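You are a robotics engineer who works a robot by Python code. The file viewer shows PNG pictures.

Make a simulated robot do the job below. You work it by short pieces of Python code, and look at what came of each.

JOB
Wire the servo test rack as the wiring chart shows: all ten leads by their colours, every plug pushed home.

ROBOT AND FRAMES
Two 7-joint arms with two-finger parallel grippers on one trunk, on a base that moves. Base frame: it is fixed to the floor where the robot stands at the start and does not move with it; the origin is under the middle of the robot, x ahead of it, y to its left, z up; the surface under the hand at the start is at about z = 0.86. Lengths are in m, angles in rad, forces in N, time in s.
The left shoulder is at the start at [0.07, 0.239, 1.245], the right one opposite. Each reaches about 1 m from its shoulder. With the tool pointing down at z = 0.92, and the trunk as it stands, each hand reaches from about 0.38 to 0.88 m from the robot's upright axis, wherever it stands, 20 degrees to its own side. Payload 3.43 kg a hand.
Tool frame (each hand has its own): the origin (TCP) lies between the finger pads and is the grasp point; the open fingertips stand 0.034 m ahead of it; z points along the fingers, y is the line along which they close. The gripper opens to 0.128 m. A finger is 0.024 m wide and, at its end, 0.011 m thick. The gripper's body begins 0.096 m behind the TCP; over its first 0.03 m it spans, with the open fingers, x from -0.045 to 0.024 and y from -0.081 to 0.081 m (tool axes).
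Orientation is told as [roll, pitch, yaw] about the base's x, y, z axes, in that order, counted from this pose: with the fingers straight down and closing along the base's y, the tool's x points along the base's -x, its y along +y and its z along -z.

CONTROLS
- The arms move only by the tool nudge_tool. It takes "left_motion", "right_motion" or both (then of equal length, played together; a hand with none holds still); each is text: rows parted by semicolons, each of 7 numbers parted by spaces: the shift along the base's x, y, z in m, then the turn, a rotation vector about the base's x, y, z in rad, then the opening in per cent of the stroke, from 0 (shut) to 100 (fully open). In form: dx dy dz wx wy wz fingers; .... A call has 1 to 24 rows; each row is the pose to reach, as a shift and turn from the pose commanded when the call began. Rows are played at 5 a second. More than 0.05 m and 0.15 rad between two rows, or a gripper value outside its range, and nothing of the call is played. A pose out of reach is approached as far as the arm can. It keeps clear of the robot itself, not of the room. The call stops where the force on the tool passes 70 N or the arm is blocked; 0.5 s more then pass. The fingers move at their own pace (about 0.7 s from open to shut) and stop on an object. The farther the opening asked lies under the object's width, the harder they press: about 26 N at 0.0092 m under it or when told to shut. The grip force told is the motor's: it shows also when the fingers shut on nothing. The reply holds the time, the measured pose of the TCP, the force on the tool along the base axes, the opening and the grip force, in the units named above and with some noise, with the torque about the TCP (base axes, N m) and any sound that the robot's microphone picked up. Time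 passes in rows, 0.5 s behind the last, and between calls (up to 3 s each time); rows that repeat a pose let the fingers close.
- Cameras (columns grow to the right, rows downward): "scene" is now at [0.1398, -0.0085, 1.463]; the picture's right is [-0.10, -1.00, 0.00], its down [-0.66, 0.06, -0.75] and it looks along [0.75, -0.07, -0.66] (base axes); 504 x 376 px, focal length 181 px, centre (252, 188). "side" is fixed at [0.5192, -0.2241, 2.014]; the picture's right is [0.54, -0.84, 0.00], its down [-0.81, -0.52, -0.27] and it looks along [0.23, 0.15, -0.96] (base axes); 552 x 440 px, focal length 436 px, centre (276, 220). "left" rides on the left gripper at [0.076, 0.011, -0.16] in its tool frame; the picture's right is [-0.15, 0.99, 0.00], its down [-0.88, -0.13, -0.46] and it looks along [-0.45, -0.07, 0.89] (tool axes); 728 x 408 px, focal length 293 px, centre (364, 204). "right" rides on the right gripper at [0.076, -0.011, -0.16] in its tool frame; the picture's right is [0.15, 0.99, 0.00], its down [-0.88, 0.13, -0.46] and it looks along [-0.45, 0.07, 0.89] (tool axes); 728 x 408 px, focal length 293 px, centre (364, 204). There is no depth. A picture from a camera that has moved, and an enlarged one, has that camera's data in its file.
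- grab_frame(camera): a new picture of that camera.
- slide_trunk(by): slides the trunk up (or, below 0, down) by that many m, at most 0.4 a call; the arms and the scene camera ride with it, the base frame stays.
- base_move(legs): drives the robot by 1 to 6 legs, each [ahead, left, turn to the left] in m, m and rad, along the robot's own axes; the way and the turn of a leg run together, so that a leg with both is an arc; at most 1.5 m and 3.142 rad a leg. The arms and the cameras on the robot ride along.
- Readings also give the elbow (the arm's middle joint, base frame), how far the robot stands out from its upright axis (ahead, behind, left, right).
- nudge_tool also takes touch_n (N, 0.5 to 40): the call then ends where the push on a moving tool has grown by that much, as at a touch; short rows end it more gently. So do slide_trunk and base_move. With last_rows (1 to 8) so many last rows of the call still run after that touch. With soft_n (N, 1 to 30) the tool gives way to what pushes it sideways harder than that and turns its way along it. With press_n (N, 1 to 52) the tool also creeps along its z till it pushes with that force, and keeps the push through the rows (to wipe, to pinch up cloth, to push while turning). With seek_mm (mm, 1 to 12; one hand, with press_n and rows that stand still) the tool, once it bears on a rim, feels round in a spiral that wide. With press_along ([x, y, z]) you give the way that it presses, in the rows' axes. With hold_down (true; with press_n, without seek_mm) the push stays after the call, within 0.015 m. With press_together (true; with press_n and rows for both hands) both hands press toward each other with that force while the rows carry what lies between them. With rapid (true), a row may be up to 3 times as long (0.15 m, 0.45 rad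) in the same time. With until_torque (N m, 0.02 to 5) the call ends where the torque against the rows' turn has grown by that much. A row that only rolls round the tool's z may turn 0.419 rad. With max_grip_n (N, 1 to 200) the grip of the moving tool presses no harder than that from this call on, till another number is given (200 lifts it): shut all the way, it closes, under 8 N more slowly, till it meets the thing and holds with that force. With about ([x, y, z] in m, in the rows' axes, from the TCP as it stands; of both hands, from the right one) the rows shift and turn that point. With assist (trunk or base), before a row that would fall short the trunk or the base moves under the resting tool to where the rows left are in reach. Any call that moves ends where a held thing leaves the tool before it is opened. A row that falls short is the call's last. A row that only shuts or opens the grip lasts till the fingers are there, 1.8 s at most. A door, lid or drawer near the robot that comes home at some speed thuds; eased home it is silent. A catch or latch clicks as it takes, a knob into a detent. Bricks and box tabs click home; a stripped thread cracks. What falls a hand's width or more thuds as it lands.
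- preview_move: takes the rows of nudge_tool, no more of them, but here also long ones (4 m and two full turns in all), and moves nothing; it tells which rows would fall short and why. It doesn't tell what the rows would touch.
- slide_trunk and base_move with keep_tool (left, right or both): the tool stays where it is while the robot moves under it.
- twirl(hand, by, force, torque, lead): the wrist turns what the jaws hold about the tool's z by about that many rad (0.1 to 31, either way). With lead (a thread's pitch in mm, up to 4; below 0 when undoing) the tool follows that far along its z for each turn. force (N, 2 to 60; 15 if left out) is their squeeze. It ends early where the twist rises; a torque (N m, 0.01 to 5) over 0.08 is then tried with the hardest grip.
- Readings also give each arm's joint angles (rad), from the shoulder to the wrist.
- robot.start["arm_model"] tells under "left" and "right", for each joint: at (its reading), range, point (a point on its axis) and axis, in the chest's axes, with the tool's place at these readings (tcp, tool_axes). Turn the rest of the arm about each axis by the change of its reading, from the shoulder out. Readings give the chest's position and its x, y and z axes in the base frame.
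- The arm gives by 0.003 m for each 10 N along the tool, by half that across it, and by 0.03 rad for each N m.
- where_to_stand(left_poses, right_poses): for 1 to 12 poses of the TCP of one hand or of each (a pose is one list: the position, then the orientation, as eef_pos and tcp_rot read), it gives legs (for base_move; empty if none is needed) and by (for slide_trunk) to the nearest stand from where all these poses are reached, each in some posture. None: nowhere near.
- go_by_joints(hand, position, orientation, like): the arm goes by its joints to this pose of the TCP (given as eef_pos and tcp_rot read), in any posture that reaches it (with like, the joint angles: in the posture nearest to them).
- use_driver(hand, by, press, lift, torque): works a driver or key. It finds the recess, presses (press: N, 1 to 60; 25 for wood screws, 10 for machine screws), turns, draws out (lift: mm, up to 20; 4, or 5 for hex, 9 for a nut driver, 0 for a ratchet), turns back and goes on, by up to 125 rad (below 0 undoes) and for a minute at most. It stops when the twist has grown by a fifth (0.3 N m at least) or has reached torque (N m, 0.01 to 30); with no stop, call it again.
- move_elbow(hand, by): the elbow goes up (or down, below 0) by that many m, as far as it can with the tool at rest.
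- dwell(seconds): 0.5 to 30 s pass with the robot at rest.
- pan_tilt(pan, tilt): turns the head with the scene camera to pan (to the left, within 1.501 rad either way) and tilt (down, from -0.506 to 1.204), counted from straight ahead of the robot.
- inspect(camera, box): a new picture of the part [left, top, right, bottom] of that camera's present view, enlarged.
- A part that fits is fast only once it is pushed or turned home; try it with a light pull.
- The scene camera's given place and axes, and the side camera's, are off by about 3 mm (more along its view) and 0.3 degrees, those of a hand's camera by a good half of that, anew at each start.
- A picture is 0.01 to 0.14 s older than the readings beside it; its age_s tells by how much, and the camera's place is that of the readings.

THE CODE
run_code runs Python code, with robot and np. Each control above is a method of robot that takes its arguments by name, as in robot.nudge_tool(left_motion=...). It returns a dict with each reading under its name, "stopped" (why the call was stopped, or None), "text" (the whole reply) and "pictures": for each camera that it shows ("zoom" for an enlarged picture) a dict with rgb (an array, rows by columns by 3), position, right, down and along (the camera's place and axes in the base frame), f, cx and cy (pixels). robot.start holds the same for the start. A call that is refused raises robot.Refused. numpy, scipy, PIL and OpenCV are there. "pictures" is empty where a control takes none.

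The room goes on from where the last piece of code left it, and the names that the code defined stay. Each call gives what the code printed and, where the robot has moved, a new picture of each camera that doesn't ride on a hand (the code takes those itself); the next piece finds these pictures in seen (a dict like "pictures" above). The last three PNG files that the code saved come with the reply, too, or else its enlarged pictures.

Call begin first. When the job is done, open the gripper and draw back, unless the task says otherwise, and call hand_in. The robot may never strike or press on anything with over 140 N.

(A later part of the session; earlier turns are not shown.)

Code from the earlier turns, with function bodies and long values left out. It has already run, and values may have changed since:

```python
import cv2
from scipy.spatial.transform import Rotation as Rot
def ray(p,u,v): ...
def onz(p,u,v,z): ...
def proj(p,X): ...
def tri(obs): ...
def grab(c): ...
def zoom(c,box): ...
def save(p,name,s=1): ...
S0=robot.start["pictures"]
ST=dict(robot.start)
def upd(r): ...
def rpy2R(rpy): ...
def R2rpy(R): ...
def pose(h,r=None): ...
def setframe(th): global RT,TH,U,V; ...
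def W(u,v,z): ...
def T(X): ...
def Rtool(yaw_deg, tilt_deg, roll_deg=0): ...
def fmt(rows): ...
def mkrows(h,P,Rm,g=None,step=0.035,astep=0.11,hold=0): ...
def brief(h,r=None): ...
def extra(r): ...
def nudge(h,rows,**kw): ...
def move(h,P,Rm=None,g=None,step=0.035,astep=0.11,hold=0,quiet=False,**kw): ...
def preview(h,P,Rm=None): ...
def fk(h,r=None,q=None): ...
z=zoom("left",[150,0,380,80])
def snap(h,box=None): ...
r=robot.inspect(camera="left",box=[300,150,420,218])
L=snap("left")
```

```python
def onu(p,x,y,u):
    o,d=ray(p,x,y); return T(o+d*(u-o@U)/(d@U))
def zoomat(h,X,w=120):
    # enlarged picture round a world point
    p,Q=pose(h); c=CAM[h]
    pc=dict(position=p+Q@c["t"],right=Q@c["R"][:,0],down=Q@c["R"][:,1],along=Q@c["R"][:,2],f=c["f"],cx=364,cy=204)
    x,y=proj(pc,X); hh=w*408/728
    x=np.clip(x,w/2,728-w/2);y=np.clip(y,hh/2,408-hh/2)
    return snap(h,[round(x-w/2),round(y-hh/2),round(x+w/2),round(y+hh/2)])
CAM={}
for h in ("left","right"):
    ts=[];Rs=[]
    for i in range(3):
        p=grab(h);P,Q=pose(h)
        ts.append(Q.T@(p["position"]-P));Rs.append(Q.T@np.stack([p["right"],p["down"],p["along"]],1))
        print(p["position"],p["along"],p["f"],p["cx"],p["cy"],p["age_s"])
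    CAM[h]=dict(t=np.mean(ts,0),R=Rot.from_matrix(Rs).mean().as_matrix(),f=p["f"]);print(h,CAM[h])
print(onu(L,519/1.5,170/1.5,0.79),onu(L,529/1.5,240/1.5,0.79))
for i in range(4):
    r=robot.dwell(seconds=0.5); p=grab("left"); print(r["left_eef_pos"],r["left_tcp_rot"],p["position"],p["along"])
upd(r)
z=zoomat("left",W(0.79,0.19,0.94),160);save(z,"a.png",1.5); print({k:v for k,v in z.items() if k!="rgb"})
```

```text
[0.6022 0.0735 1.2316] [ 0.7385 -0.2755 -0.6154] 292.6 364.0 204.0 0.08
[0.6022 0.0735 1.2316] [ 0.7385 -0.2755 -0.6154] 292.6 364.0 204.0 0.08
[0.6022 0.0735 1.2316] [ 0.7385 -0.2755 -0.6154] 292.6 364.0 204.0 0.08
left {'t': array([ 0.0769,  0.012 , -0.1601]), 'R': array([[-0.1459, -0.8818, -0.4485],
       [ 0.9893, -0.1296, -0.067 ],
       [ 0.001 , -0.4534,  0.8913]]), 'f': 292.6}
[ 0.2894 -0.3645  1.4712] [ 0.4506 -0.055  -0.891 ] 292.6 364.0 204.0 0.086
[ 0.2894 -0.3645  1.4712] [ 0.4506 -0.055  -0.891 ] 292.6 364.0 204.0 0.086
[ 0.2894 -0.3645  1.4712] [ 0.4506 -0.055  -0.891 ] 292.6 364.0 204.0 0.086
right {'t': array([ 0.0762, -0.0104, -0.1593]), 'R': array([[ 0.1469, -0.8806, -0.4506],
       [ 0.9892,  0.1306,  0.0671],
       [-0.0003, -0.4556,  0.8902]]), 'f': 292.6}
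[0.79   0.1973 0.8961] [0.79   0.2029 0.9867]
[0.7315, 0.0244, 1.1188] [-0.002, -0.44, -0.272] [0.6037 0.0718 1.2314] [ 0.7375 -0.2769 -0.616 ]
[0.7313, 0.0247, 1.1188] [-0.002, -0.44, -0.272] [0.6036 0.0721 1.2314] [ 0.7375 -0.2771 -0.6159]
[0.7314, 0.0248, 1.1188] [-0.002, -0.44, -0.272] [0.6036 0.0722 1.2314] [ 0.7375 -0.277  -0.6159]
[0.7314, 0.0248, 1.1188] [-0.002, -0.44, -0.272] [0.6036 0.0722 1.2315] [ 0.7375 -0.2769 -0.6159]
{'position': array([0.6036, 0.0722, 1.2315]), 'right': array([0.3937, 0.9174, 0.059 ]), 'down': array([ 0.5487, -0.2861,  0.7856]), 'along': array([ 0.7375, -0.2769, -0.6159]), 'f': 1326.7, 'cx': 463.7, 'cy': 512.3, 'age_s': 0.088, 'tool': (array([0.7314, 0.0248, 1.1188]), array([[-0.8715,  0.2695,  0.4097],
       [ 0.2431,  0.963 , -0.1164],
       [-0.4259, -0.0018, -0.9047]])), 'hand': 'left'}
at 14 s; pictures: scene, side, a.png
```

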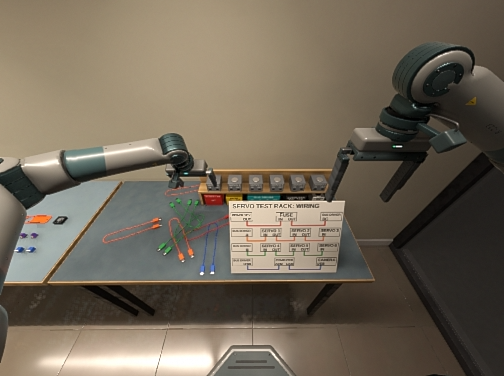

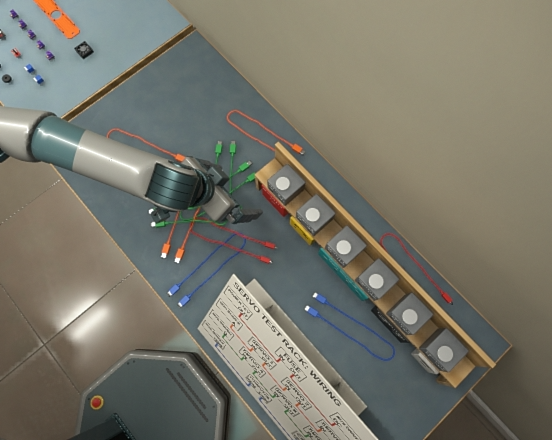

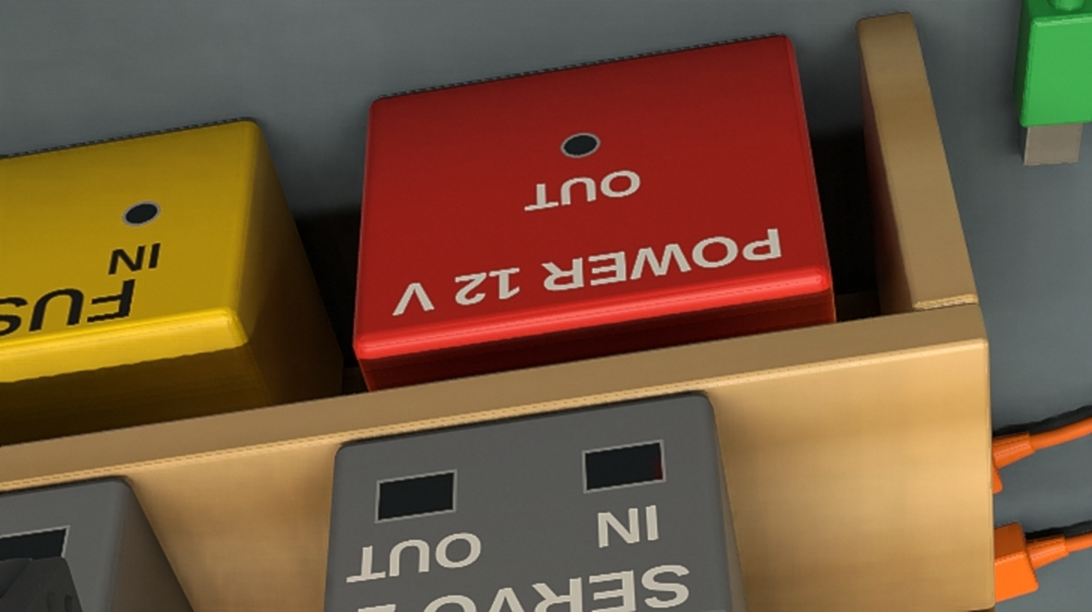

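```python
for h in CAM:
    r=upd(robot.dwell(seconds=0.5));p=grab(h);P,Q=pose(h)
    CAM[h]=dict(t=Q.T@(p["position"]-P),R=Rot.from_matrix(Q.T@np.stack([p["right"],p["down"],p["along"]],1)).as_matrix(),f=p["f"]);print(CAM[h]["t"])
WALL=1.02
def sdbox(P,lo,hi):
    q=np.maximum(np.array(lo)-P,P-np.array(hi)); return np.linalg.norm(np.maximum(q,0),axis=1)+np.minimum(q.max(1),0)
def sdchart(P):
    tr=np.array([[0.422,0.86],[0.600,0.86],[0.588,1.138],[0.578,1.142]])
    Q=P[:,[0,2]];d=np.full(len(P),1e9);ins=np.ones(len(P),bool)
    for i in range(4):
        a=tr[i];b=tr[(i+1)%4];e=b-a
        t=np.clip((Q-a)@e/(e@e),0,1);d=np.minimum(d,np.linalg.norm(Q-a-t[:,None]*e,axis=1))
        ins&=(e[0]*(Q[:,1]-a[1])-e[1]*(Q[:,0]-a[0]))>=0
    d=np.where(ins,-d,d);dv=np.maximum(-0.34-P[:,1],P[:,1]-0.087)
    q=np.stack([d,dv],1);return np.linalg.norm(np.maximum(q,0),axis=1)+np.minimum(q.max(1),0)
OBS={"chart":sdchart,
 "rack":lambda P:np.minimum.reduce([sdbox(P,[0.782,-0.46,0.86],[0.885,0.275,0.97]),sdbox(P,[0.788,-0.44,0.96],[0.86,0.225,1.04]),sdbox(P,[0.868,-0.46,0.86],[0.885,0.275,1.056])]),
 "wall":lambda P:WALL-P[:,0]}
def boxpts(lo,hi,n=(3,5,3)):
    return np.stack(np.meshgrid(*[np.linspace(a,b,k) for a,b,k in zip(lo,hi,n)]),-1).reshape(-1,3)
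def handpts(h,w):
    s=1 if h=="left" else -1
    parts={"fing":(np.vstack([boxpts([-.012,k*w/2,0.034],[.012,k*(w/2+.012),-0.02],(2,2,4)) for k in(1,-1)]+[boxpts([-.014,k*w/2,-0.02],[.014,k*(w/2+.028),-0.096],(2,2,5)) for k in(1,-1)]),0),
     "body":(np.vstack([boxpts([-.045,-.081,-.126],[.024,.081,-.096],(4,9,2)),boxpts([-.047,-.083,-.16],[.04,.083,-.126],(4,9,2))]),0),
     "cam":(np.array([[.08,.011*s,-.168],[.08,.011*s+.015,-.168],[.08,.011*s-.015,-.168],[.05,0,-.19]]),0.028),
     "wrist":(np.array([[0,0,-.2],[0,0,-.236]]),0.062)}
    return parts
def clear(h,P,Q,w=None,elbow=None):
    w=ST[h+"_gripper_width"] if w is None else w
    parts={k:((P+pts@Q.T)@RT,rad) for k,(pts,rad) in handpts(h,w).items()}
    if elbow is not None:
        wc=P-0.236*Q[:,2];parts["fore"]=((wc+np.linspace(0,1,15)[:,None]*(np.array(elbow)-wc))@RT,0.05)
    out={}
    for k,(pts,rad) in parts.items():
        for o,f in OBS.items(): out[k+"-"+o]=f(pts).min()-rad
        out[k+"-table"]=pts[:,2].min()-0.86-rad
    return out
def showclear(h,P=None,Q=None,w=None,thr=0.05):
    if P is None: c=clear(h,*pose(h),elbow=ST[h+"_elbow"])
    else: c=clear(h,P,Q,w)
    print("  clear:",{k:round(float(v),3) for k,v in c.items() if v<thr})
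def pathclear(h,P,Q,w=None):
    p0,Q0=pose(h);rv=Rot.from_matrix(Q@Q0.T).as_rotvec();out={}
    for t in np.linspace(0,1,21):
        c=clear(h,p0+(P-p0)*t,Rot.from_rotvec(rv*t).as_matrix()@Q0,w)
        for k,v in c.items(): out[k]=min(out.get(k,9),v)
    return out
def smove(h,P,Q=None,margin=0.012,ignore=("fing-table",),**kw):
    Q=pose(h)[1] if Q is None else Q
    g=kw.get("g"); w=max(ST[h+"_gripper_width"],0 if g is None else g*0.00128)
    c=pathclear(h,P,Q,w);bad={k:round(float(v),3) for k,v in c.items() if v<margin and k not in ignore}
    if bad: raise RuntimeError("path too close: %s"%bad)
    r=move(h,P,Q,**kw)
    c=clear(h,*pose(h),elbow=ST[h+"_elbow"])
    if c["fore-chart"]<0.04: print("  fore-chart",round(c["fore-chart"],3))
    if r["stopped"] and not any(k in kw for k in("touch_n","press_n")): raise RuntimeError(r["stopped"])
    return r
def settle(t=0.5): return upd(robot.dwell(seconds=t))
_extra=extra
def extra(r):
    ls=[l for l in r["text"].split("\n") if not any(l.startswith(k) for k in ("t:","left_","right_","trunk travel","robot x","stands out","chest ","head pan")) and "joints allow a turn" not in l]
    if ls: print("  |", " / ".join(ls))
CAL=[]
tgt=W(0.785,0.195,0.915)
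for (u,v,z,yw,tl,rl) in [(0.70,0.22,1.04,0,20,0),(0.72,0.20,0.96,0,20,0),(0.72,0.21,0.95,0,38,0),(0.72,0.24,0.96,-28,25,0),(0.72,0.23,0.97,0,20,-15),(0.70,0.21,0.98,18,18,0),(0.62,0.24,0.97,0,35,0),(0.70,0.21,1.06,0,3,0),(0.68,0.24,1.10,-20,10,0)]:
    smove("left",W(u,v,z),Rtool(yw,tl,rl),quiet=True);settle()
    dist=np.linalg.norm(pose("left")[0]+pose("left")[1]@CAM["left"]["t"]-tgt)
    CAL.append(zoomat("left",tgt,max(122,0.16*293/dist)))
brief("left")
def mosaic(ps,n=3,s=0.6):
    ims=[cv2.resize(p["rgb"] if isinstance(p,dict) else p,None,fx=s,fy=s,interpolation=cv2.INTER_AREA if s<1 else cv2.INTER_CUBIC) for p in ps]
    while len(ims)%n: ims.append(np.zeros_like(ims[0]))
    return np.vstack([np.hstack(ims[i:i+n]) for i in range(0,len(ims),n)])
save(mosaic(CAL),"a.png")
```

```text
[ 0.0749  0.011  -0.1598]
[ 0.0761 -0.0105 -0.1592]
left T [0.6805 0.2409 1.0995] yaw/roll/tilt [-20.5  -0.1   9.8] F [ 0.5  0.8 -0.7] w 0.1277 gf 0.1 elb [0.41  0.499 1.405] q [ 1.6   0.72 -1.8   1.65 -1.67  1.22 -2.54] stop: None
at 32 s; pictures: scene, side, a.png
```

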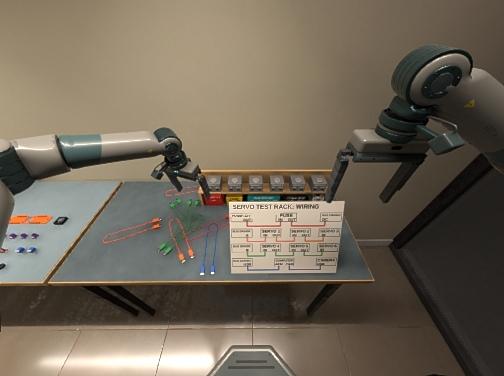

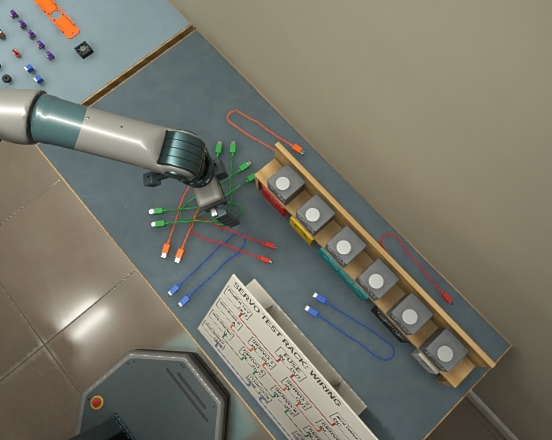

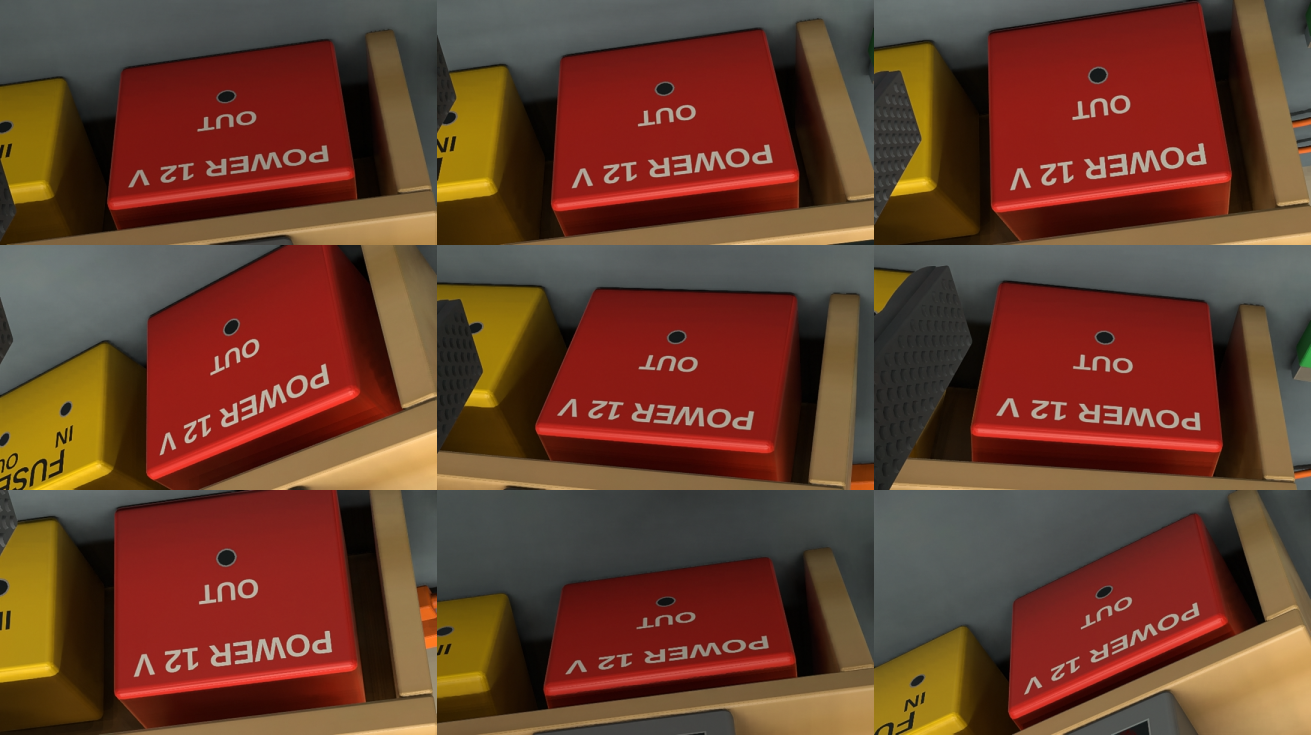

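```python
for p in CAL:
    P,Q=p["tool"];print(Q.T@(p["position"]-P)*1000, np.degrees(Rot.from_matrix(CAM["left"]["R"].T@Q.T@np.stack([p["right"],p["down"],p["along"]],1)).as_rotvec()), p["age_s"])
def projN(p,X):
    d=X-np.array(p["position"]);w=d@p["along"]
    return np.stack([p["cx"]+p["f"]*(d@p["right"])/w,p["cy"]+p["f"]*(d@p["down"])/w],-1)
PIXOFF=0.5
def rect(p,O,A,B,na,nb):
    # picture of the plane O + i*A + j*B (world)
    i,j=np.meshgrid(np.arange(na),np.arange(nb))
    xy=projN(p,O+i[...,None]*A+j[...,None]*B).astype(np.float32)-PIXOFF
    return cv2.remap(p["rgb"],xy[...,0],xy[...,1],cv2.INTER_CUBIC)
def rectface(p,u,vc,zc,w,hh,res=0.0002):
    return rect(p,W(u,vc+w/2,zc+hh/2),-V*res,np.array([0,0,-res]),int(w/res),int(hh/res))
RF=[rectface(p,0.79,0.197,0.91,0.1,0.08) for p in CAL]
save(mosaic(RF,3,0.8),"a.png")
```

```text
[  76.3524   11.0684 -159.1625] [-0.1861  0.2195  0.046 ] 0.075
[  76.2461    9.1049 -157.7661] [-0.2074  0.0682  0.1823] 0.092
[  74.6325   12.3735 -160.6112] [0.0361 0.0197 0.1495] 0.092
[  75.4722   11.6703 -157.7376] [-0.2113  0.0735  0.1596] 0.076
[  74.8008   10.7473 -159.87  ] [-0.1952  0.1588  0.1392] 0.093
[  77.9153    8.8115 -160.5259] [-0.2428 -0.0073  0.2271] 0.093
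[  74.3872   10.4644 -158.4591] [-0.081  -0.1474 -0.0011] 0.06
[  76.0261   11.3944 -158.97  ] [-0.0439 -0.168   0.0965] 0.061
[  74.8599    9.3058 -158.7731] [-0.1228  0.1575  0.106 ] 0.061
at 32 s; pictures: a.png
```

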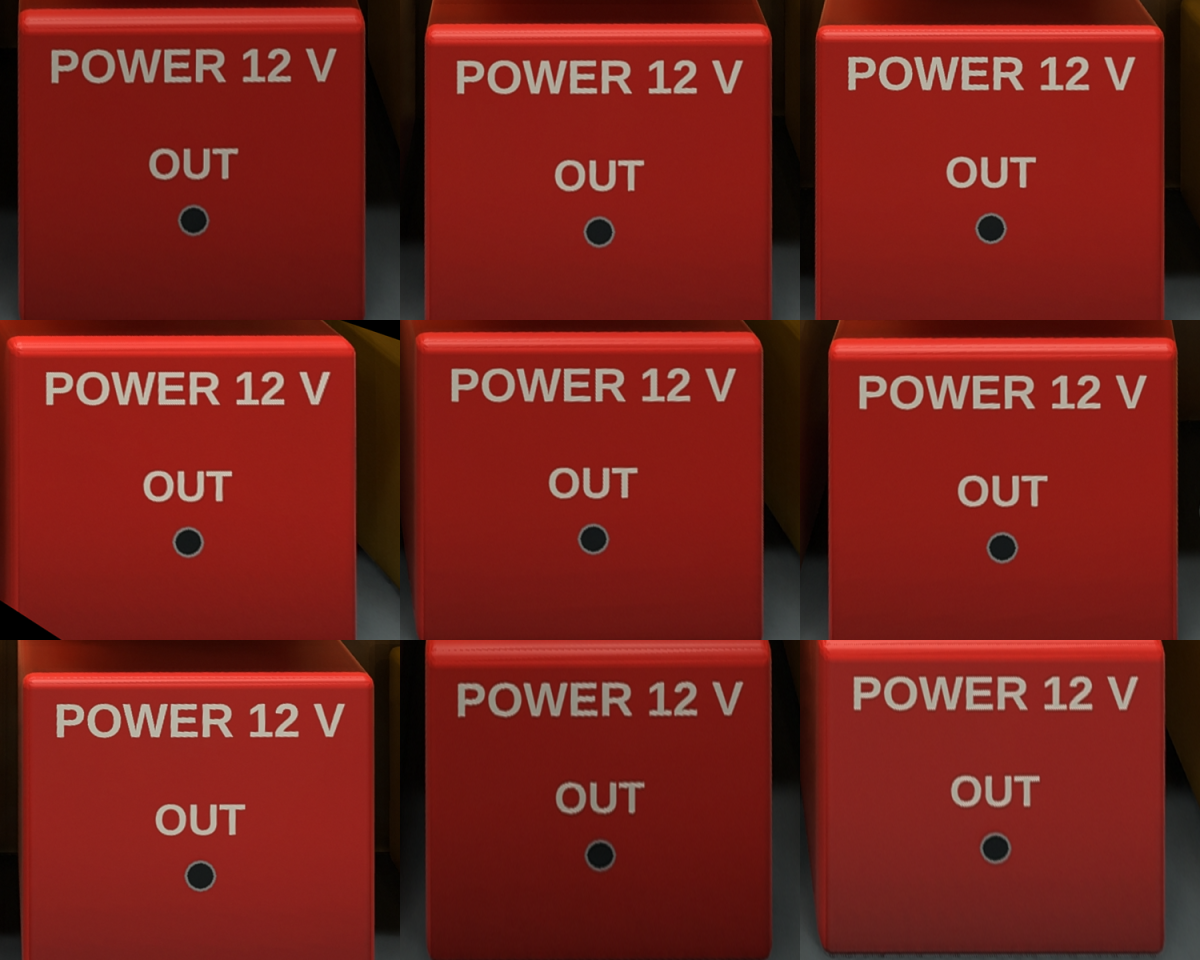

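```python
from scipy.optimize import least_squares
def gray(im): return cv2.cvtColor(im,cv2.COLOR_RGB2GRAY).astype(np.float32)
def match(im,tpl,guess,rad):
    th,tw=tpl.shape[:2];x0=int(max(0,guess[0]-tw//2-rad));y0=int(max(0,guess[1]-th//2-rad))
    sub=im[y0:y0+th+2*rad,x0:x0+tw+2*rad]
    m=cv2.matchTemplate(sub,tpl,cv2.TM_CCOEFF_NORMED);j,i=np.unravel_index(m.argmax(),m.shape)
    dx=dy=0
    if 0<i<m.shape[1]-1: dx=0.5*(m[j,i-1]-m[j,i+1])/(m[j,i-1]-2*m[j,i]+m[j,i+1])
    if 0<j<m.shape[0]-1: dy=0.5*(m[j-1,i]-m[j+1,i])/(m[j-1,i]-2*m[j,i]+m[j+1,i])
    return x0+i+dx+tw//2,y0+j+dy+th//2,m.max()
feat=[(249,290),(248,220),(95,97),(410,97),(250,97)]
g1=RF[1][...,1].astype(np.float32);ob=[]
for k,p in enumerate(CAL):
    gi=RF[k][...,1].astype(np.float32)
    for f,(x,y) in enumerate(feat):
        X,Y,s=match(gi,g1[y-28:y+29,x-30:x+31],(x,y),36)
        xy=projN(p,W(0.79,0.197+0.05-X*0.0002,0.95-Y*0.0002))
        if s>0.8: ob.append((k,f,xy))
        else: print("bad",k,f,s)
def camfrom(p,src,x):
    if src=="cam": Rc=np.stack([p["right"],p["down"],p["along"]],1);c=np.array(p["position"])
    else: P,Q=p["tool"];Rc=Q@CAM[p["hand"]]["R"];c=P+Q@np.array([.076,.011,-.16])
    c=c+Rc@x[:3];Rc=Rc@Rot.from_rotvec(x[3:6]).as_matrix()
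    return dict(position=c,right=Rc[:,0],down=Rc[:,1],along=Rc[:,2],f=p["f"],cx=p["cx"],cy=p["cy"])
for src in("cam","tool"):
    def res(x):
        Xs=x[6:].reshape(-1,3);o=[]
        for k,f,xy in ob:
            c=camfrom(CAL[k],src,x);o+=list((projN(c,Xs[f])-xy)/c["f"]*np.linalg.norm(Xs[f]-c["position"])*1000)
        return np.r_[o,x[:3]/0.002*0.2,x[3:6]/0.003*0.2]
    x0=np.r_[np.zeros(6),np.ravel([W(0.79,0.247-x*0.0002,0.95-y*0.0002) for x,y in feat])]
    s=least_squares(res,x0,x_scale=0.001);print(src,"rms mm",np.sqrt(np.mean(s.fun[:-6]**2)),s.x[:3]*1000,np.degrees(s.x[3:6]));print(s.x[6:].reshape(-1,3)@RT)
    print(np.round([s.fun[2*i:2*i+2] for i,o in enumerate(ob) if o[1]==0],2).tolist())
```

```text
cam rms mm 0.533042656934712 [-2.746   3.6198 -6.4785] [ 0.1517  0.6417 -1.3241]
[[0.795  0.1973 0.8925]
 [0.7954 0.1977 0.9068]
 [0.7946 0.2296 0.9321]
 [0.7961 0.1644 0.9328]
 [0.7953 0.1975 0.9324]]
[[-0.28, 0.35], [0.39, 1.24], [-0.77, 0.12], [0.18, -0.45], [0.04, -0.95], [0.48, -0.2], [0.11, 0.17], [-0.19, 0.23], [0.02, -0.48]]
tool rms mm 0.6844423379307865 [-1.5191 -1.8401 -4.7128] [-0.2155  0.0635  0.3576]
[[0.7927 0.1963 0.8885]
 [0.793  0.1965 0.9027]
 [0.7931 0.2282 0.9283]
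 [0.7928 0.1628 0.9282]
 [0.793  0.196  0.9283]]
[[0.59, 0.04], [-1.22, 0.39], [0.0, 0.44], [0.4, -0.48], [1.59, 0.12], [-1.18, -0.36], [0.18, 0.74], [0.06, -0.91], [-0.43, -0.03]]
at 32 s; pictures: none, as the robot has not moved
```

```python
smove("left",W(0.72,0.20,0.96),Rtool(0,20));settle()
box=[304,150,426,218]
seq=[]
def rec(tag):
    p=snap("left",box);p["q"]=ST["left_joint angles"];p["chest"]=ST["chest position"];p["tag"]=tag;seq.append(p)
p=grab("left");x,y=proj(p,W(0.79,0.197,0.895));box=[int(x-61),int(y-34),int(x+61),int(y+34)]
rec("0");settle();rec("dw");settle(2);rec("dw2")
for d in [(0,0.001,0),(0,0.001,0),(0,0.002,0),(0,-0.001,0),(0,-0.001,0),(0,-0.002,0),(0,0,0.002),(0,0,-0.001),(0,0,-0.001),(0,0.0005,0),(0,-0.0005,0)]:
    nudge("left",[list(W(*d))+[0,0,0,100]]*2);rec(str(d));settle();rec("  dw")
g0=gray(seq[0]["rgb"]);x,y=proj(seq[0],W(0.79,0.197,0.895));x=int(x);y=int(y)
tpl=g0[y-40:y+81,x-70:x+71];sc=np.linalg.norm(seq[0]["position"]-W(0.79,0.197,0.895))/seq[0]["f"]*1000
ref=None
for p in seq:
    X,Y,s=match(gray(p["rgb"]),tpl,(x,y+20),70)
    a=onu(seq[0],X,Y,0.79)*1000
    if ref is None: ref=a
    print(p["tag"].ljust(18),"img",np.round(ref-a,2)[1:],"eef",np.round(T(p["tool"][0]-seq[0]["tool"][0])*1000,2),"cam",np.round(T(p["position"]-seq[0]["position"])*1000,2),"rpy",R2rpy(p["tool"][1]))
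```

```text
left T [0.7192 0.2004 0.96  ] yaw/roll/tilt [ 0.5  0.1 20.2] F [-0.3  0.4  0.2] w 0.1277 gf 0.0 elb [0.441 0.442 1.319] q [ 1.39  0.57 -1.87  1.52 -2.07  1.01 -1.96] stop: None
0                  img [0. 0.] eef [0. 0. 0.] cam [0. 0. 0.] rpy [ 0.003 -0.352 -0.263]
dw                 img [-0.   -0.01] eef [-0.03  0.1   0.1 ] cam [0. 0. 0.] rpy [ 0.003 -0.352 -0.263]
dw2                img [0.05 0.04] eef [-0.03  0.1   0.1 ] cam [-0.03  0.1   0.1 ] rpy [ 0.003 -0.352 -0.263]
(0, 0.001, 0)      img [1.4  0.17] eef [-1.31  0.99 -0.5 ] cam [ 0.32  0.71 -1.1 ] rpy [ 0.001 -0.352 -0.263]
  dw               img [1.71 0.19] eef [-1.27  1.2  -0.5 ] cam [ 0.39  0.83 -1.1 ] rpy [ 0.003 -0.352 -0.263]
(0, 0.001, 0)      img [2.09 0.28] eef [-0.16  0.58  1.1 ] cam [0.45 2.51 0.1 ] rpy [ 0.003 -0.352 -0.263]
  dw               img [2.45 0.37] eef [-0.12  0.8   1.  ] cam [0.51 2.63 0.1 ] rpy [ 0.003 -0.352 -0.263]
(0, 0.002, 0)      img [4.17 0.51] eef [-1.45  3.75 -1.  ] cam [-0.1   4.85 -1.3 ] rpy [ 0.001 -0.352 -0.263]
  dw               img [4.7  0.62] eef [-1.41  3.97 -1.  ] cam [-0.06  5.07 -1.3 ] rpy [ 0.003 -0.352 -0.263]
(0, -0.001, 0)     img [3.85 0.82] eef [-0.53  2.66 -0.5 ] cam [ 1.83  3.52 -1.6 ] rpy [ 0.003 -0.352 -0.263]
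  dw               img [3.46 0.76] eef [-0.57  2.44 -0.6 ] cam [ 1.78  3.3  -1.6 ] rpy [ 0.003 -0.352 -0.262]
(0, -0.001, 0)     img [2.22 1.68] eef [-0.11  1.53  0.  ] cam [0.74 2.18 0.2 ] rpy [ 0.003 -0.35  -0.263]
  dw               img [2.24 1.64] eef [ 0.15  1.7  -0.3 ] cam [ 0.91  2.33 -0.2 ] rpy [ 0.002 -0.35  -0.264]
(0, -0.002, 0)     img [1.19 1.7 ] eef [ 0.17  0.15 -0.8 ] cam [ 1.   -0.24 -0.5 ] rpy [ 0.002 -0.35  -0.264]
  dw               img [0.89 1.71] eef [ 0.22 -0.04 -0.8 ] cam [ 1.03 -0.34 -0.5 ] rpy [ 0.002 -0.35  -0.264]
(0, 0, 0.002)      img [0.43 3.33] eef [0.6 1.2 2.9] cam [1.46 0.72 1.7 ] rpy [ 0.002 -0.35  -0.264]
  dw               img [0.47 3.88] eef [0.77 1.35 3.2 ] cam [1.56 0.74 1.9 ] rpy [ 0.002 -0.35  -0.264]
(0, 0, -0.001)     img [0.34 2.94] eef [0.19 1.19 2.4 ] cam [1.53 0.84 1.  ] rpy [ 0.002 -0.35  -0.264]
  dw               img [0.12 2.08] eef [-0.69 -0.5   1.4 ] cam [1.37 0.69 0.8 ] rpy [ 0.002 -0.35  -0.264]
(0, 0, -0.001)     img [0.35 2.15] eef [-0.48 -0.13  1.4 ] cam [1.45 1.13 0.7 ] rpy [ 0.002 -0.35  -0.264]
  dw               img [0.79 2.19] eef [0.42 0.74 0.7 ] cam [1.59 1.38 0.7 ] rpy [ 0.002 -0.35  -0.264]
(0, 0.0005, 0)     img [0.82 2.17] eef [0.42 0.74 0.7 ] cam [1.49 1.35 0.7 ] rpy [ 0.002 -0.35  -0.264]
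  dw               img [0.82 2.2 ] eef [0.42 0.74 0.8 ] cam [1.49 1.35 0.7 ] rpy [ 0.002 -0.35  -0.264]
(0, -0.0005, 0)    img [0.56 1.61] eef [ 1.21 -1.74  1.  ] cam [ 1.4   0.18 -0.1 ] rpy [ 0.002 -0.35  -0.264]
  dw               img [0.47 1.34] eef [ 1.21 -1.74  0.9 ] cam [ 1.43  0.09 -0.2 ] rpy [ 0.002 -0.35  -0.264]
at 49 s; pictures: scene, side, 123_zoom.png, 125_zoom.png, 127_zoom.png
```

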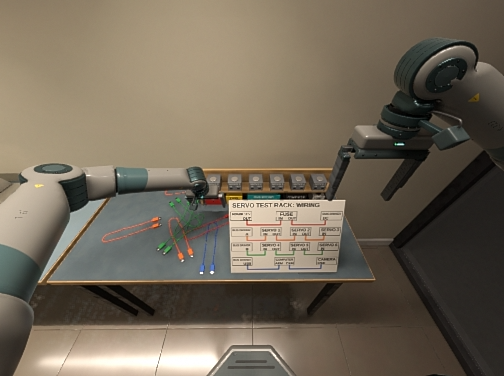

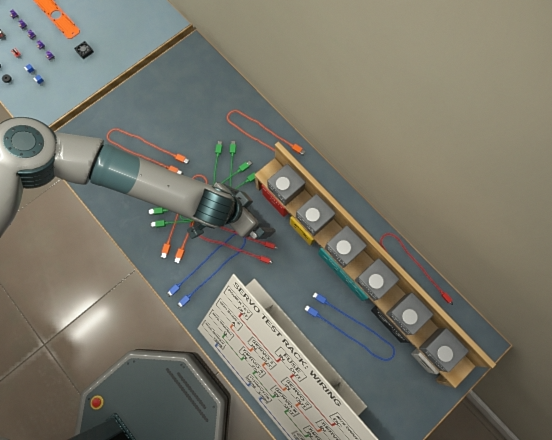

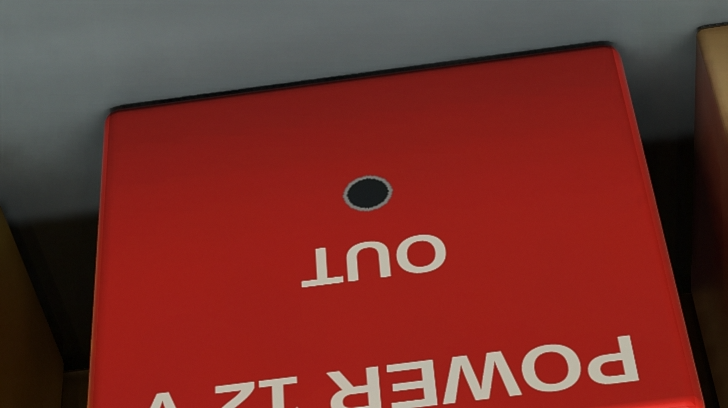

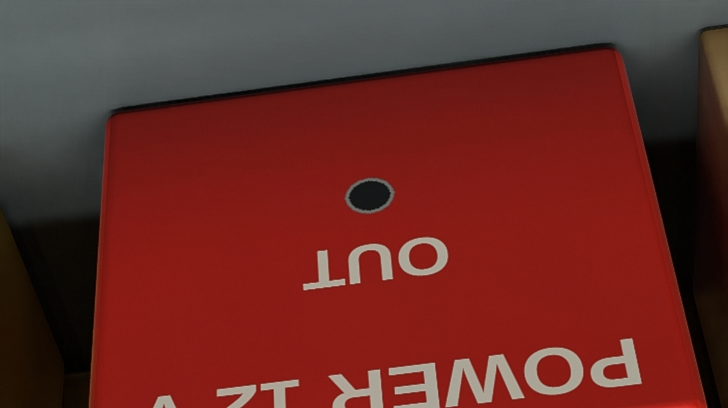

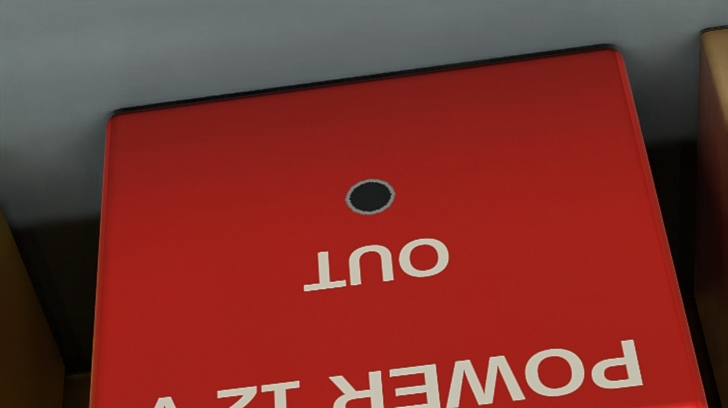

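```python
def snap(h,box=None):
    p=zoom(h,box) if box is not None else grab(h)
    p=dict(p);p["hand"]=h
    if h in CAM:
        P,Q=pose(h);p["tool"]=(P,Q)
        Rc=np.stack([p["right"],p["down"],p["along"]],1)
        Rc=Rot.from_matrix([Rc,Q@CAM[h]["R"]]).mean().as_matrix()
        p["raw"]=(np.array(p["position"]),np.array(p["right"]),np.array(p["down"]),np.array(p["along"]))
        p["position"]=0.5*(np.array(p["position"])+P+Q@CAM[h]["t"]);p["right"],p["down"],p["along"]=Rc.T
    return p
def nominalcam(h):
    s=1 if h=="left" else -1
    t=np.array([.076,.011*s,-.16]);a=-t/np.linalg.norm(t)
    return t,a
print(nominalcam("left"))
rel=[(p["tool"][1].T@(p["position"]-p["tool"][0]),p["tool"][1].T@np.stack([p["right"],p["down"],p["along"]],1)) for p in CAL+seq[3::2]]
CAM["left"]["t"]=np.mean([a for a,b in rel],0);CAM["left"]["R"]=Rot.from_matrix([b for a,b in rel]).mean().as_matrix();print(CAM["left"])
smove("left",W(0.72,0.20,1.12),Rtool(0,20))
SV=[]
for v in (0.10,0.0,-0.10,-0.2):
    smove("left",W(0.725,v,1.10),Rtool(0,20),quiet=True);settle();showclear("left")
    SV.append((v,zoomat("left",W(0.79,v,0.94),200),snap("left")))
brief("left")
save(mosaic([s[1] for s in SV],2,0.9),"a.png");save(SV[-1][2],"b.png",1.5)
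```

```text
(array([ 0.076,  0.011, -0.16 ]), array([-0.4282, -0.062 ,  0.9015]))
{'t': array([ 0.0755,  0.0109, -0.1591]), 'R': array([[-0.1464, -0.8808, -0.4503],
       [ 0.9892, -0.1303, -0.0668],
       [ 0.0001, -0.4552,  0.8904]]), 'f': 292.6}
left T [0.7176 0.202  1.1197] yaw/roll/tilt [-0.1  0.  20.1] F [-0.3  0.1  1.3] w 0.1277 gf 0.0 elb [0.432 0.468 1.402] q [ 1.62  0.64 -1.78  1.67 -1.87  1.22 -2.03] stop: None
  clear: {'fing-rack': 0.049}
  clear: {}
  clear: {}
  clear: {}
left T [ 0.723  -0.1996  1.1003] yaw/roll/tilt [ 0.1  0.2 19.9] F [0.1 0.  0.3] w 0.1277 gf 0.0 elb [0.474 0.092 1.374] q [ 1.52 -0.27 -1.73  0.89 -1.85  1.29 -1.91] stop: None
at 58 s; pictures: scene, side, a.png, b.png
```

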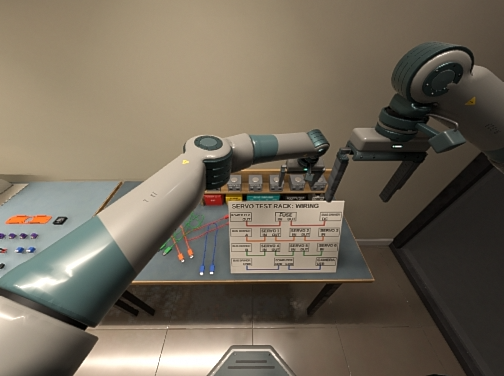

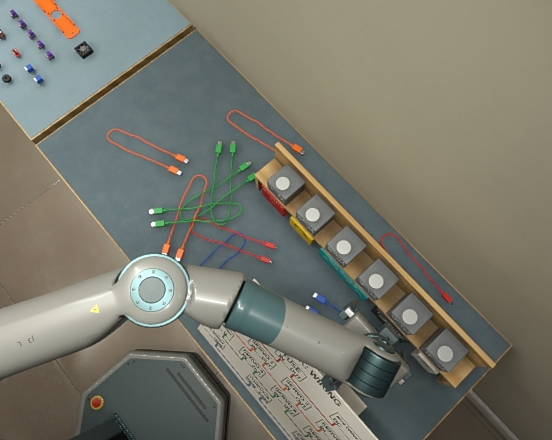

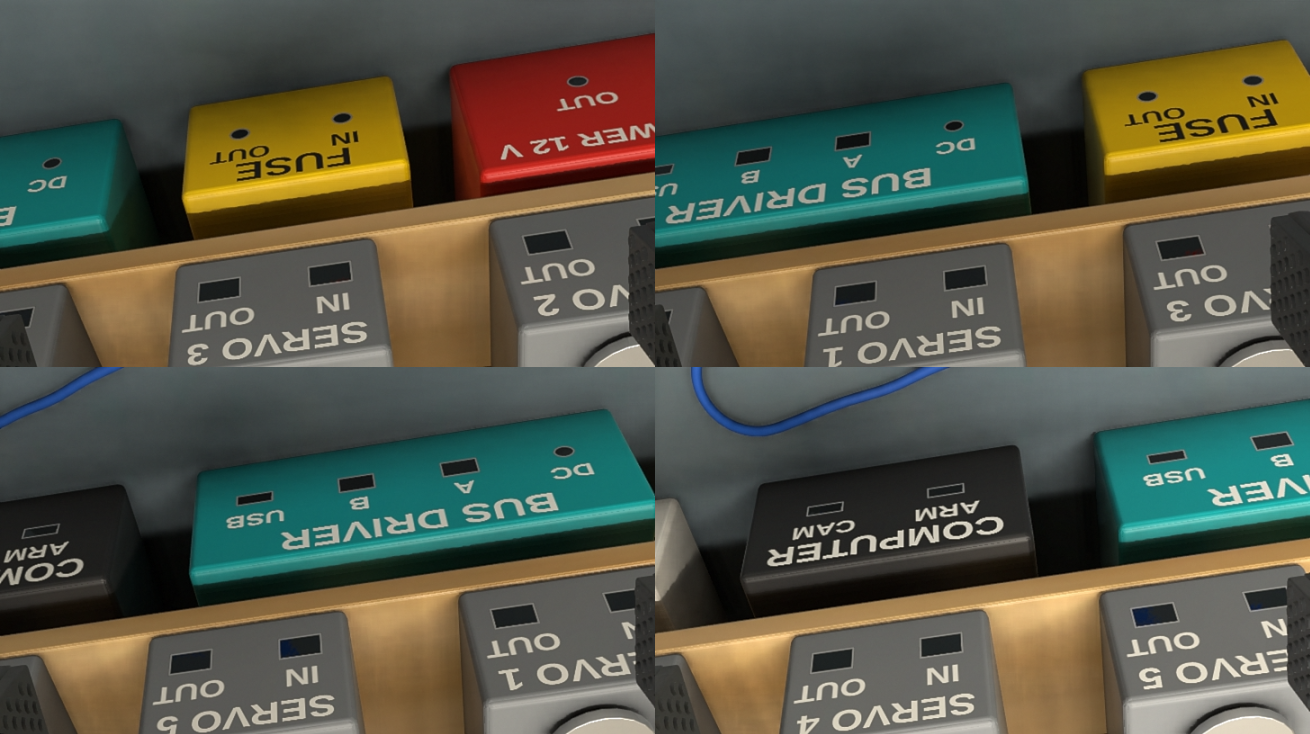

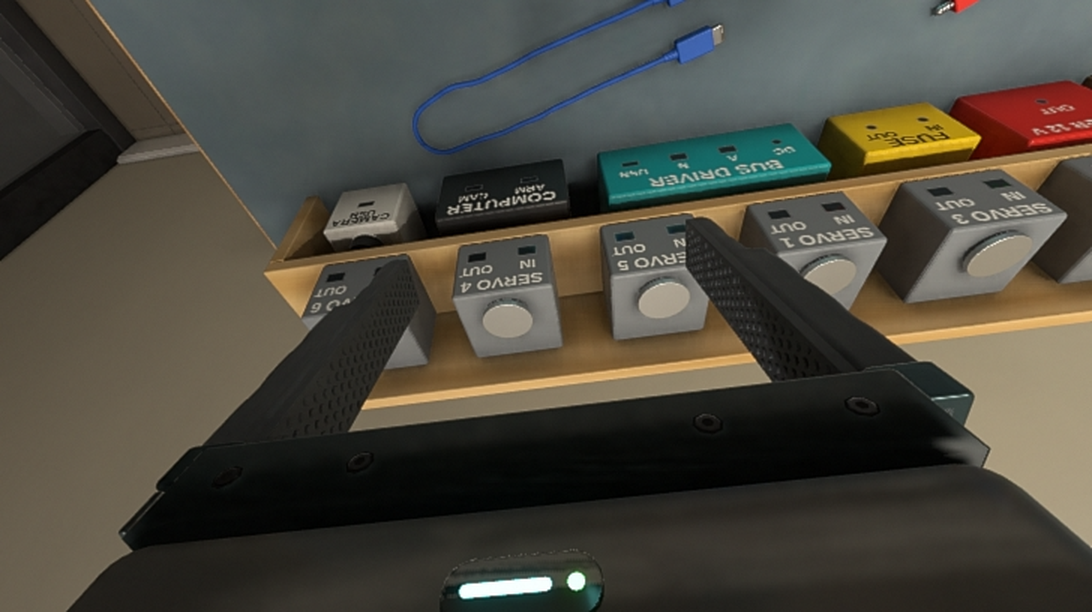

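```python
s=seen["scene"]
print("leg foot",T(onz(s,311,313,0.0)),"table corner",T(onz(s,374,279,0.86)), "base front",T(onz(s,248,347,0.3)))
smove("left",W(0.66,0.12,1.25),Rtool(0,10))
preview("right",W(0.28,-0.48,1.28),Rtool(-30,0))
move("right",W(0.28,-0.48,1.28),Rtool(-30,0))
print(ST["stands out"])
r=upd(robot.base_move(legs=[[0.10,-0.20,0]]));extra(r);print(r["robot x, y, heading"],T([*r["robot x, y, heading"][:2],0]),r["stopped"])
brief("left");brief("right")
```

```text
leg foot [ 0.4843 -0.4438  0.    ] table corner [ 0.4139 -0.4863  0.86  ] base front [0.2643 0.0211 0.3   ]
left T [0.6592 0.1204 1.2486] yaw/roll/tilt [-0.3 -0.3 10.6] F [0.  0.2 0. ] w 0.1277 gf 0.1 elb [0.452 0.422 1.469] q [ 1.75  0.52 -1.6   1.7  -1.58  1.52 -1.96] stop: None
every row is in reach
right T [ 0.2775 -0.4792  1.28  ] yaw/roll/tilt [-30.   -0.2  -0.1] F [ 0.7 -0.   0.4] w 0.1282 gf 0.0 elb [ 0.004 -0.663  1.428] q [ 1.44  1.79 -1.02  2.44 -1.23  1.81 -1.91] stop: None
[0.685, 0.299, 0.49, 0.744]
[0.04, -0.2171, -0.27] [ 0.0966 -0.1985  0.    ] None
left T [ 0.7568 -0.0811  1.2485] yaw/roll/tilt [-0.3 -0.3 10.1] F [ 0.2  0.5 -0.4] w 0.1277 gf 0.1 elb [0.553 0.22  1.468] q [ 1.74  0.52 -1.61  1.69 -1.58  1.53 -1.97] stop: None
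right T [ 0.3745 -0.6783  1.2824] yaw/roll/tilt [-30.1  -0.2   0.1] F [ 0.6 -0.3 -0.6] w 0.1282 gf 0.1 elb [ 0.103 -0.867  1.43 ] q [ 1.44  1.79 -1.02  2.45 -1.22  1.82 -1.91] stop: None
at 66 s; pictures: scene, side
```

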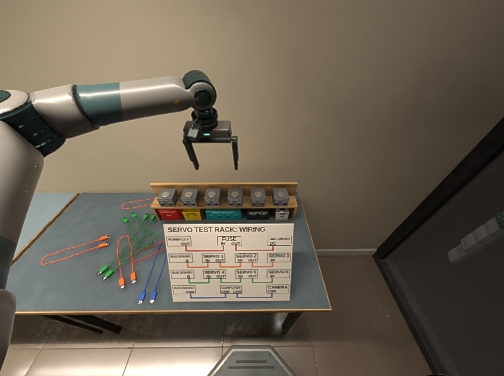

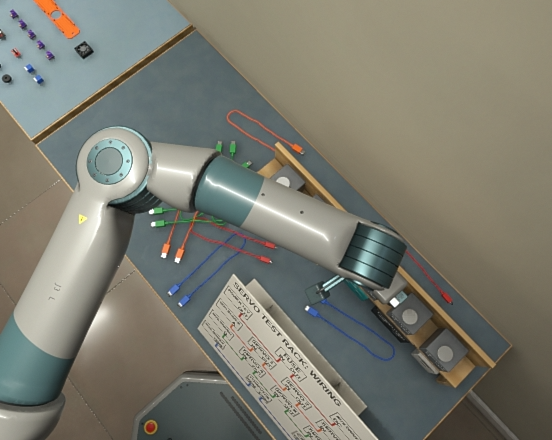

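```python
r=upd(robot.slide_trunk(by=0.05));print(r["trunk travel left (down, up)"])
smove("left",W(0.90,-0.20,1.20),Rtool(0,-12));settle();showclear("left")
B1=snap("left");save(B1,"a.png",1.5)
smove("left",W(0.90,0.22,1.20),Rtool(0,-12));settle()
B2=snap("left");save(B2,"b.png",1.5)
sd=snap("side")
def recttop(p,u0,u1,v0,v1,z=0.864,res=0.001):
    # top view: up = +u, left = +v
    return rect(p,W(u1,v1,z),-V*res,-U*res,int((v1-v0)/res),int((u1-u0)/res))
def gridtop(im,u0,u1,v0,v1,res,st=0.05):
    im=im.copy()
    for u in np.arange(np.ceil(u0/st)*st,u1,st):
        y=int(round((u1-u)/res));im[y:y+1]=(im[y:y+1]*0.7+76).astype(np.uint8);cv2.putText(im,"%.2f"%u,(2,y-2),0,0.4,(255,255,0),1)
    for v in np.arange(np.ceil(v0/st)*st,v1,st):
        x=int(round((v1-v)/res));im[:,x:x+1]=(im[:,x:x+1]*0.7+76).astype(np.uint8);cv2.putText(im,"%.2f"%v,(x+2,12),0,0.4,(255,255,0),1)
    return im
def top(p,u0,u1,v0,v1,z=0.864,res=0.001,st=0.05): return gridtop(recttop(p,u0,u1,v0,v1,z,res),u0,u1,v0,v1,res,st)
save(top(S0["side"],0.38,1.08,-0.52,0.78),"c.png")
```

```text
[-0.931, 0.009]
Traceback (most recent call last):
  File "code16", line 3, in <module>
    smove("left",W(0.90,-0.20,1.20),Rtool(0,-12));settle();showclear("left")
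    ~~~~~^^^^^^^^^^^^^^^^^^^^^^^^^^^^^^^^^^^^^^^^
  File "code10", line 53, in smove
    if bad: raise RuntimeError("path too close: %s"%bad)
            ^^^^^^^^^^^^^^^^^^^^^^^^^^^^^^^^^^^^^^^^^^^^
RuntimeError: path too close: {'wrist-wall': 0.009}
at 68 s; pictures: scene, side
```

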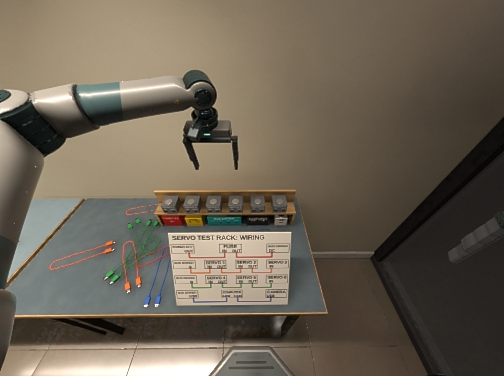

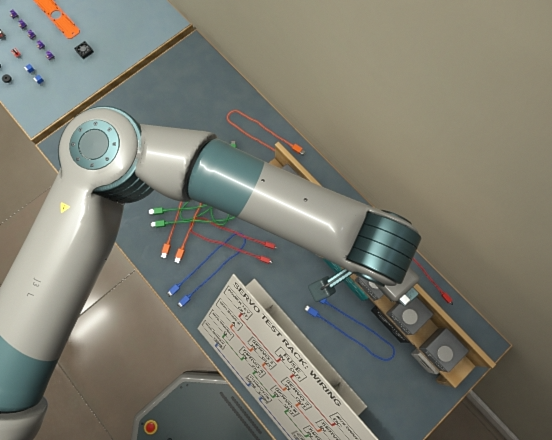

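```python
def recttop(p,u0,u1,v0,v1,z=0.864,res=0.001):
    return rect(p,W(u1,v1,z),-V*res,-U*res,int((v1-v0)/res),int((u1-u0)/res))
def gridtop(im,u0,u1,v0,v1,res,st=0.05):
    im=im.copy()
    for u in np.arange(np.ceil(u0/st)*st,u1,st):
        y=int(round((u1-u)/res));im[y:y+1]=(im[y:y+1]*0.7+76).astype(np.uint8);cv2.putText(im,"%.2f"%u,(2,y-2),0,0.4,(255,255,0),1)
    for v in np.arange(np.ceil(v0/st)*st,v1,st):
        x=int(round((v1-v)/res));im[:,x:x+1]=(im[:,x:x+1]*0.7+76).astype(np.uint8);cv2.putText(im,"%.2f"%v,(x+2,12),0,0.4,(255,255,0),1)
    return im
def top(p,u0,u1,v0,v1,z=0.864,res=0.001,st=0.05): return gridtop(recttop(p,u0,u1,v0,v1,z,res),u0,u1,v0,v1,res,st)
save(top(S0["side"],0.38,1.08,-0.52,0.78),"c.png")
ZW=zoom("scene",[300,220,400,295]);save(ZW,"a.png")
for y in range(150,220,10): print(y,T(onz(ZW,200,y,0.0)))
```

```text
150 [ 1.1156 -1.0668  0.    ]
160 [ 1.0947 -1.0594 -0.    ]
170 [ 1.0743 -1.0521  0.    ]
180 [ 1.0541 -1.0449  0.    ]
190 [ 1.0343 -1.0379  0.    ]
200 [ 1.0148 -1.0309  0.    ]
210 [ 0.9957 -1.0241  0.    ]
at 68 s; pictures: c.png, a.png
```

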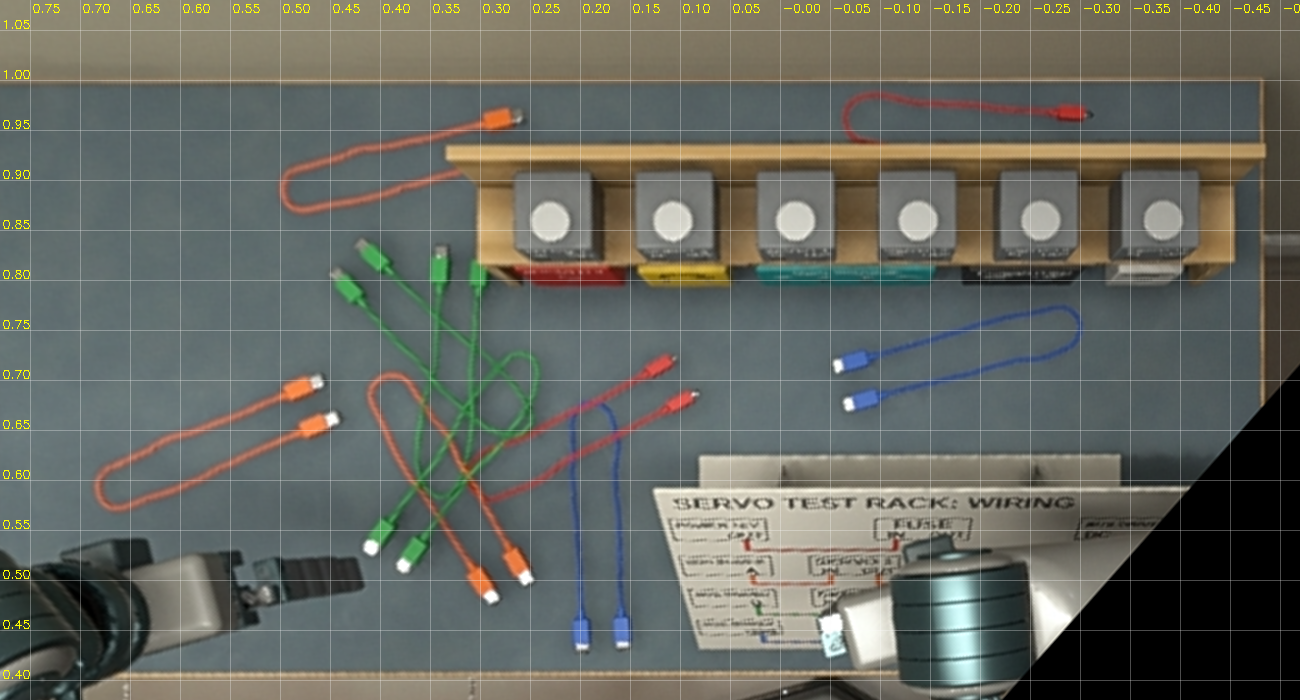

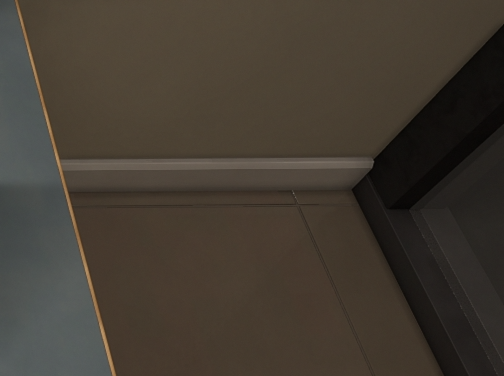

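```python
WALL=1.035
smove("left",W(0.73,0.22,1.20),Rtool(0,15))
smove("left",W(0.735,0.22,0.95),Rtool(0,15));settle();showclear("left",thr=0.15)
# what if the same posture stood over the chart
P,Q=pose("left");print({k:round(v,3) for k,v in clear("left",P-0.3*V,Q,elbow=np.array(ST["left_elbow"])-0.3*V).items() if "chart" in k})
print(ST["trunk travel left (down, up)"])
L=snap("left");save(L,"a.png",1.5)
```

```text
left T [0.7297 0.2219 1.2007] yaw/roll/tilt [-0.2  0.1 15.2] F [-0.3  0.6 -0.3] w 0.1277 gf 0.1 elb [0.384 0.409 1.458] q [ 1.6   1.12 -1.68  1.81 -1.75  1.28 -2.42] stop: None
left T [0.7351 0.2195 0.9502] yaw/roll/tilt [ 0.4  0.  14.8] F [-0.6  0.7  1.1] w 0.1277 gf 0.1 elb [0.421 0.373 1.354] q [ 1.23  0.96 -1.81  1.53 -1.98  0.86 -2.36] stop: None
  clear: {'fing-chart': 0.113, 'fing-rack': 0.026, 'fing-table': 0.054, 'body-chart': 0.082, 'body-rack': 0.036, 'cam-chart': 0.102, 'cam-rack': 0.142, 'wrist-chart': 0.101, 'wrist-rack': 0.085, 'fore-chart': 0.113, 'fore-rack': 0.129}
{'fing-chart': np.float64(0.104), 'body-chart': np.float64(0.065), 'cam-chart': np.float64(-0.003), 'wrist-chart': np.float64(0.034), 'fore-chart': np.float64(0.033)}
[-0.936, 0.004]
at 74 s; pictures: scene, side, a.png
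```

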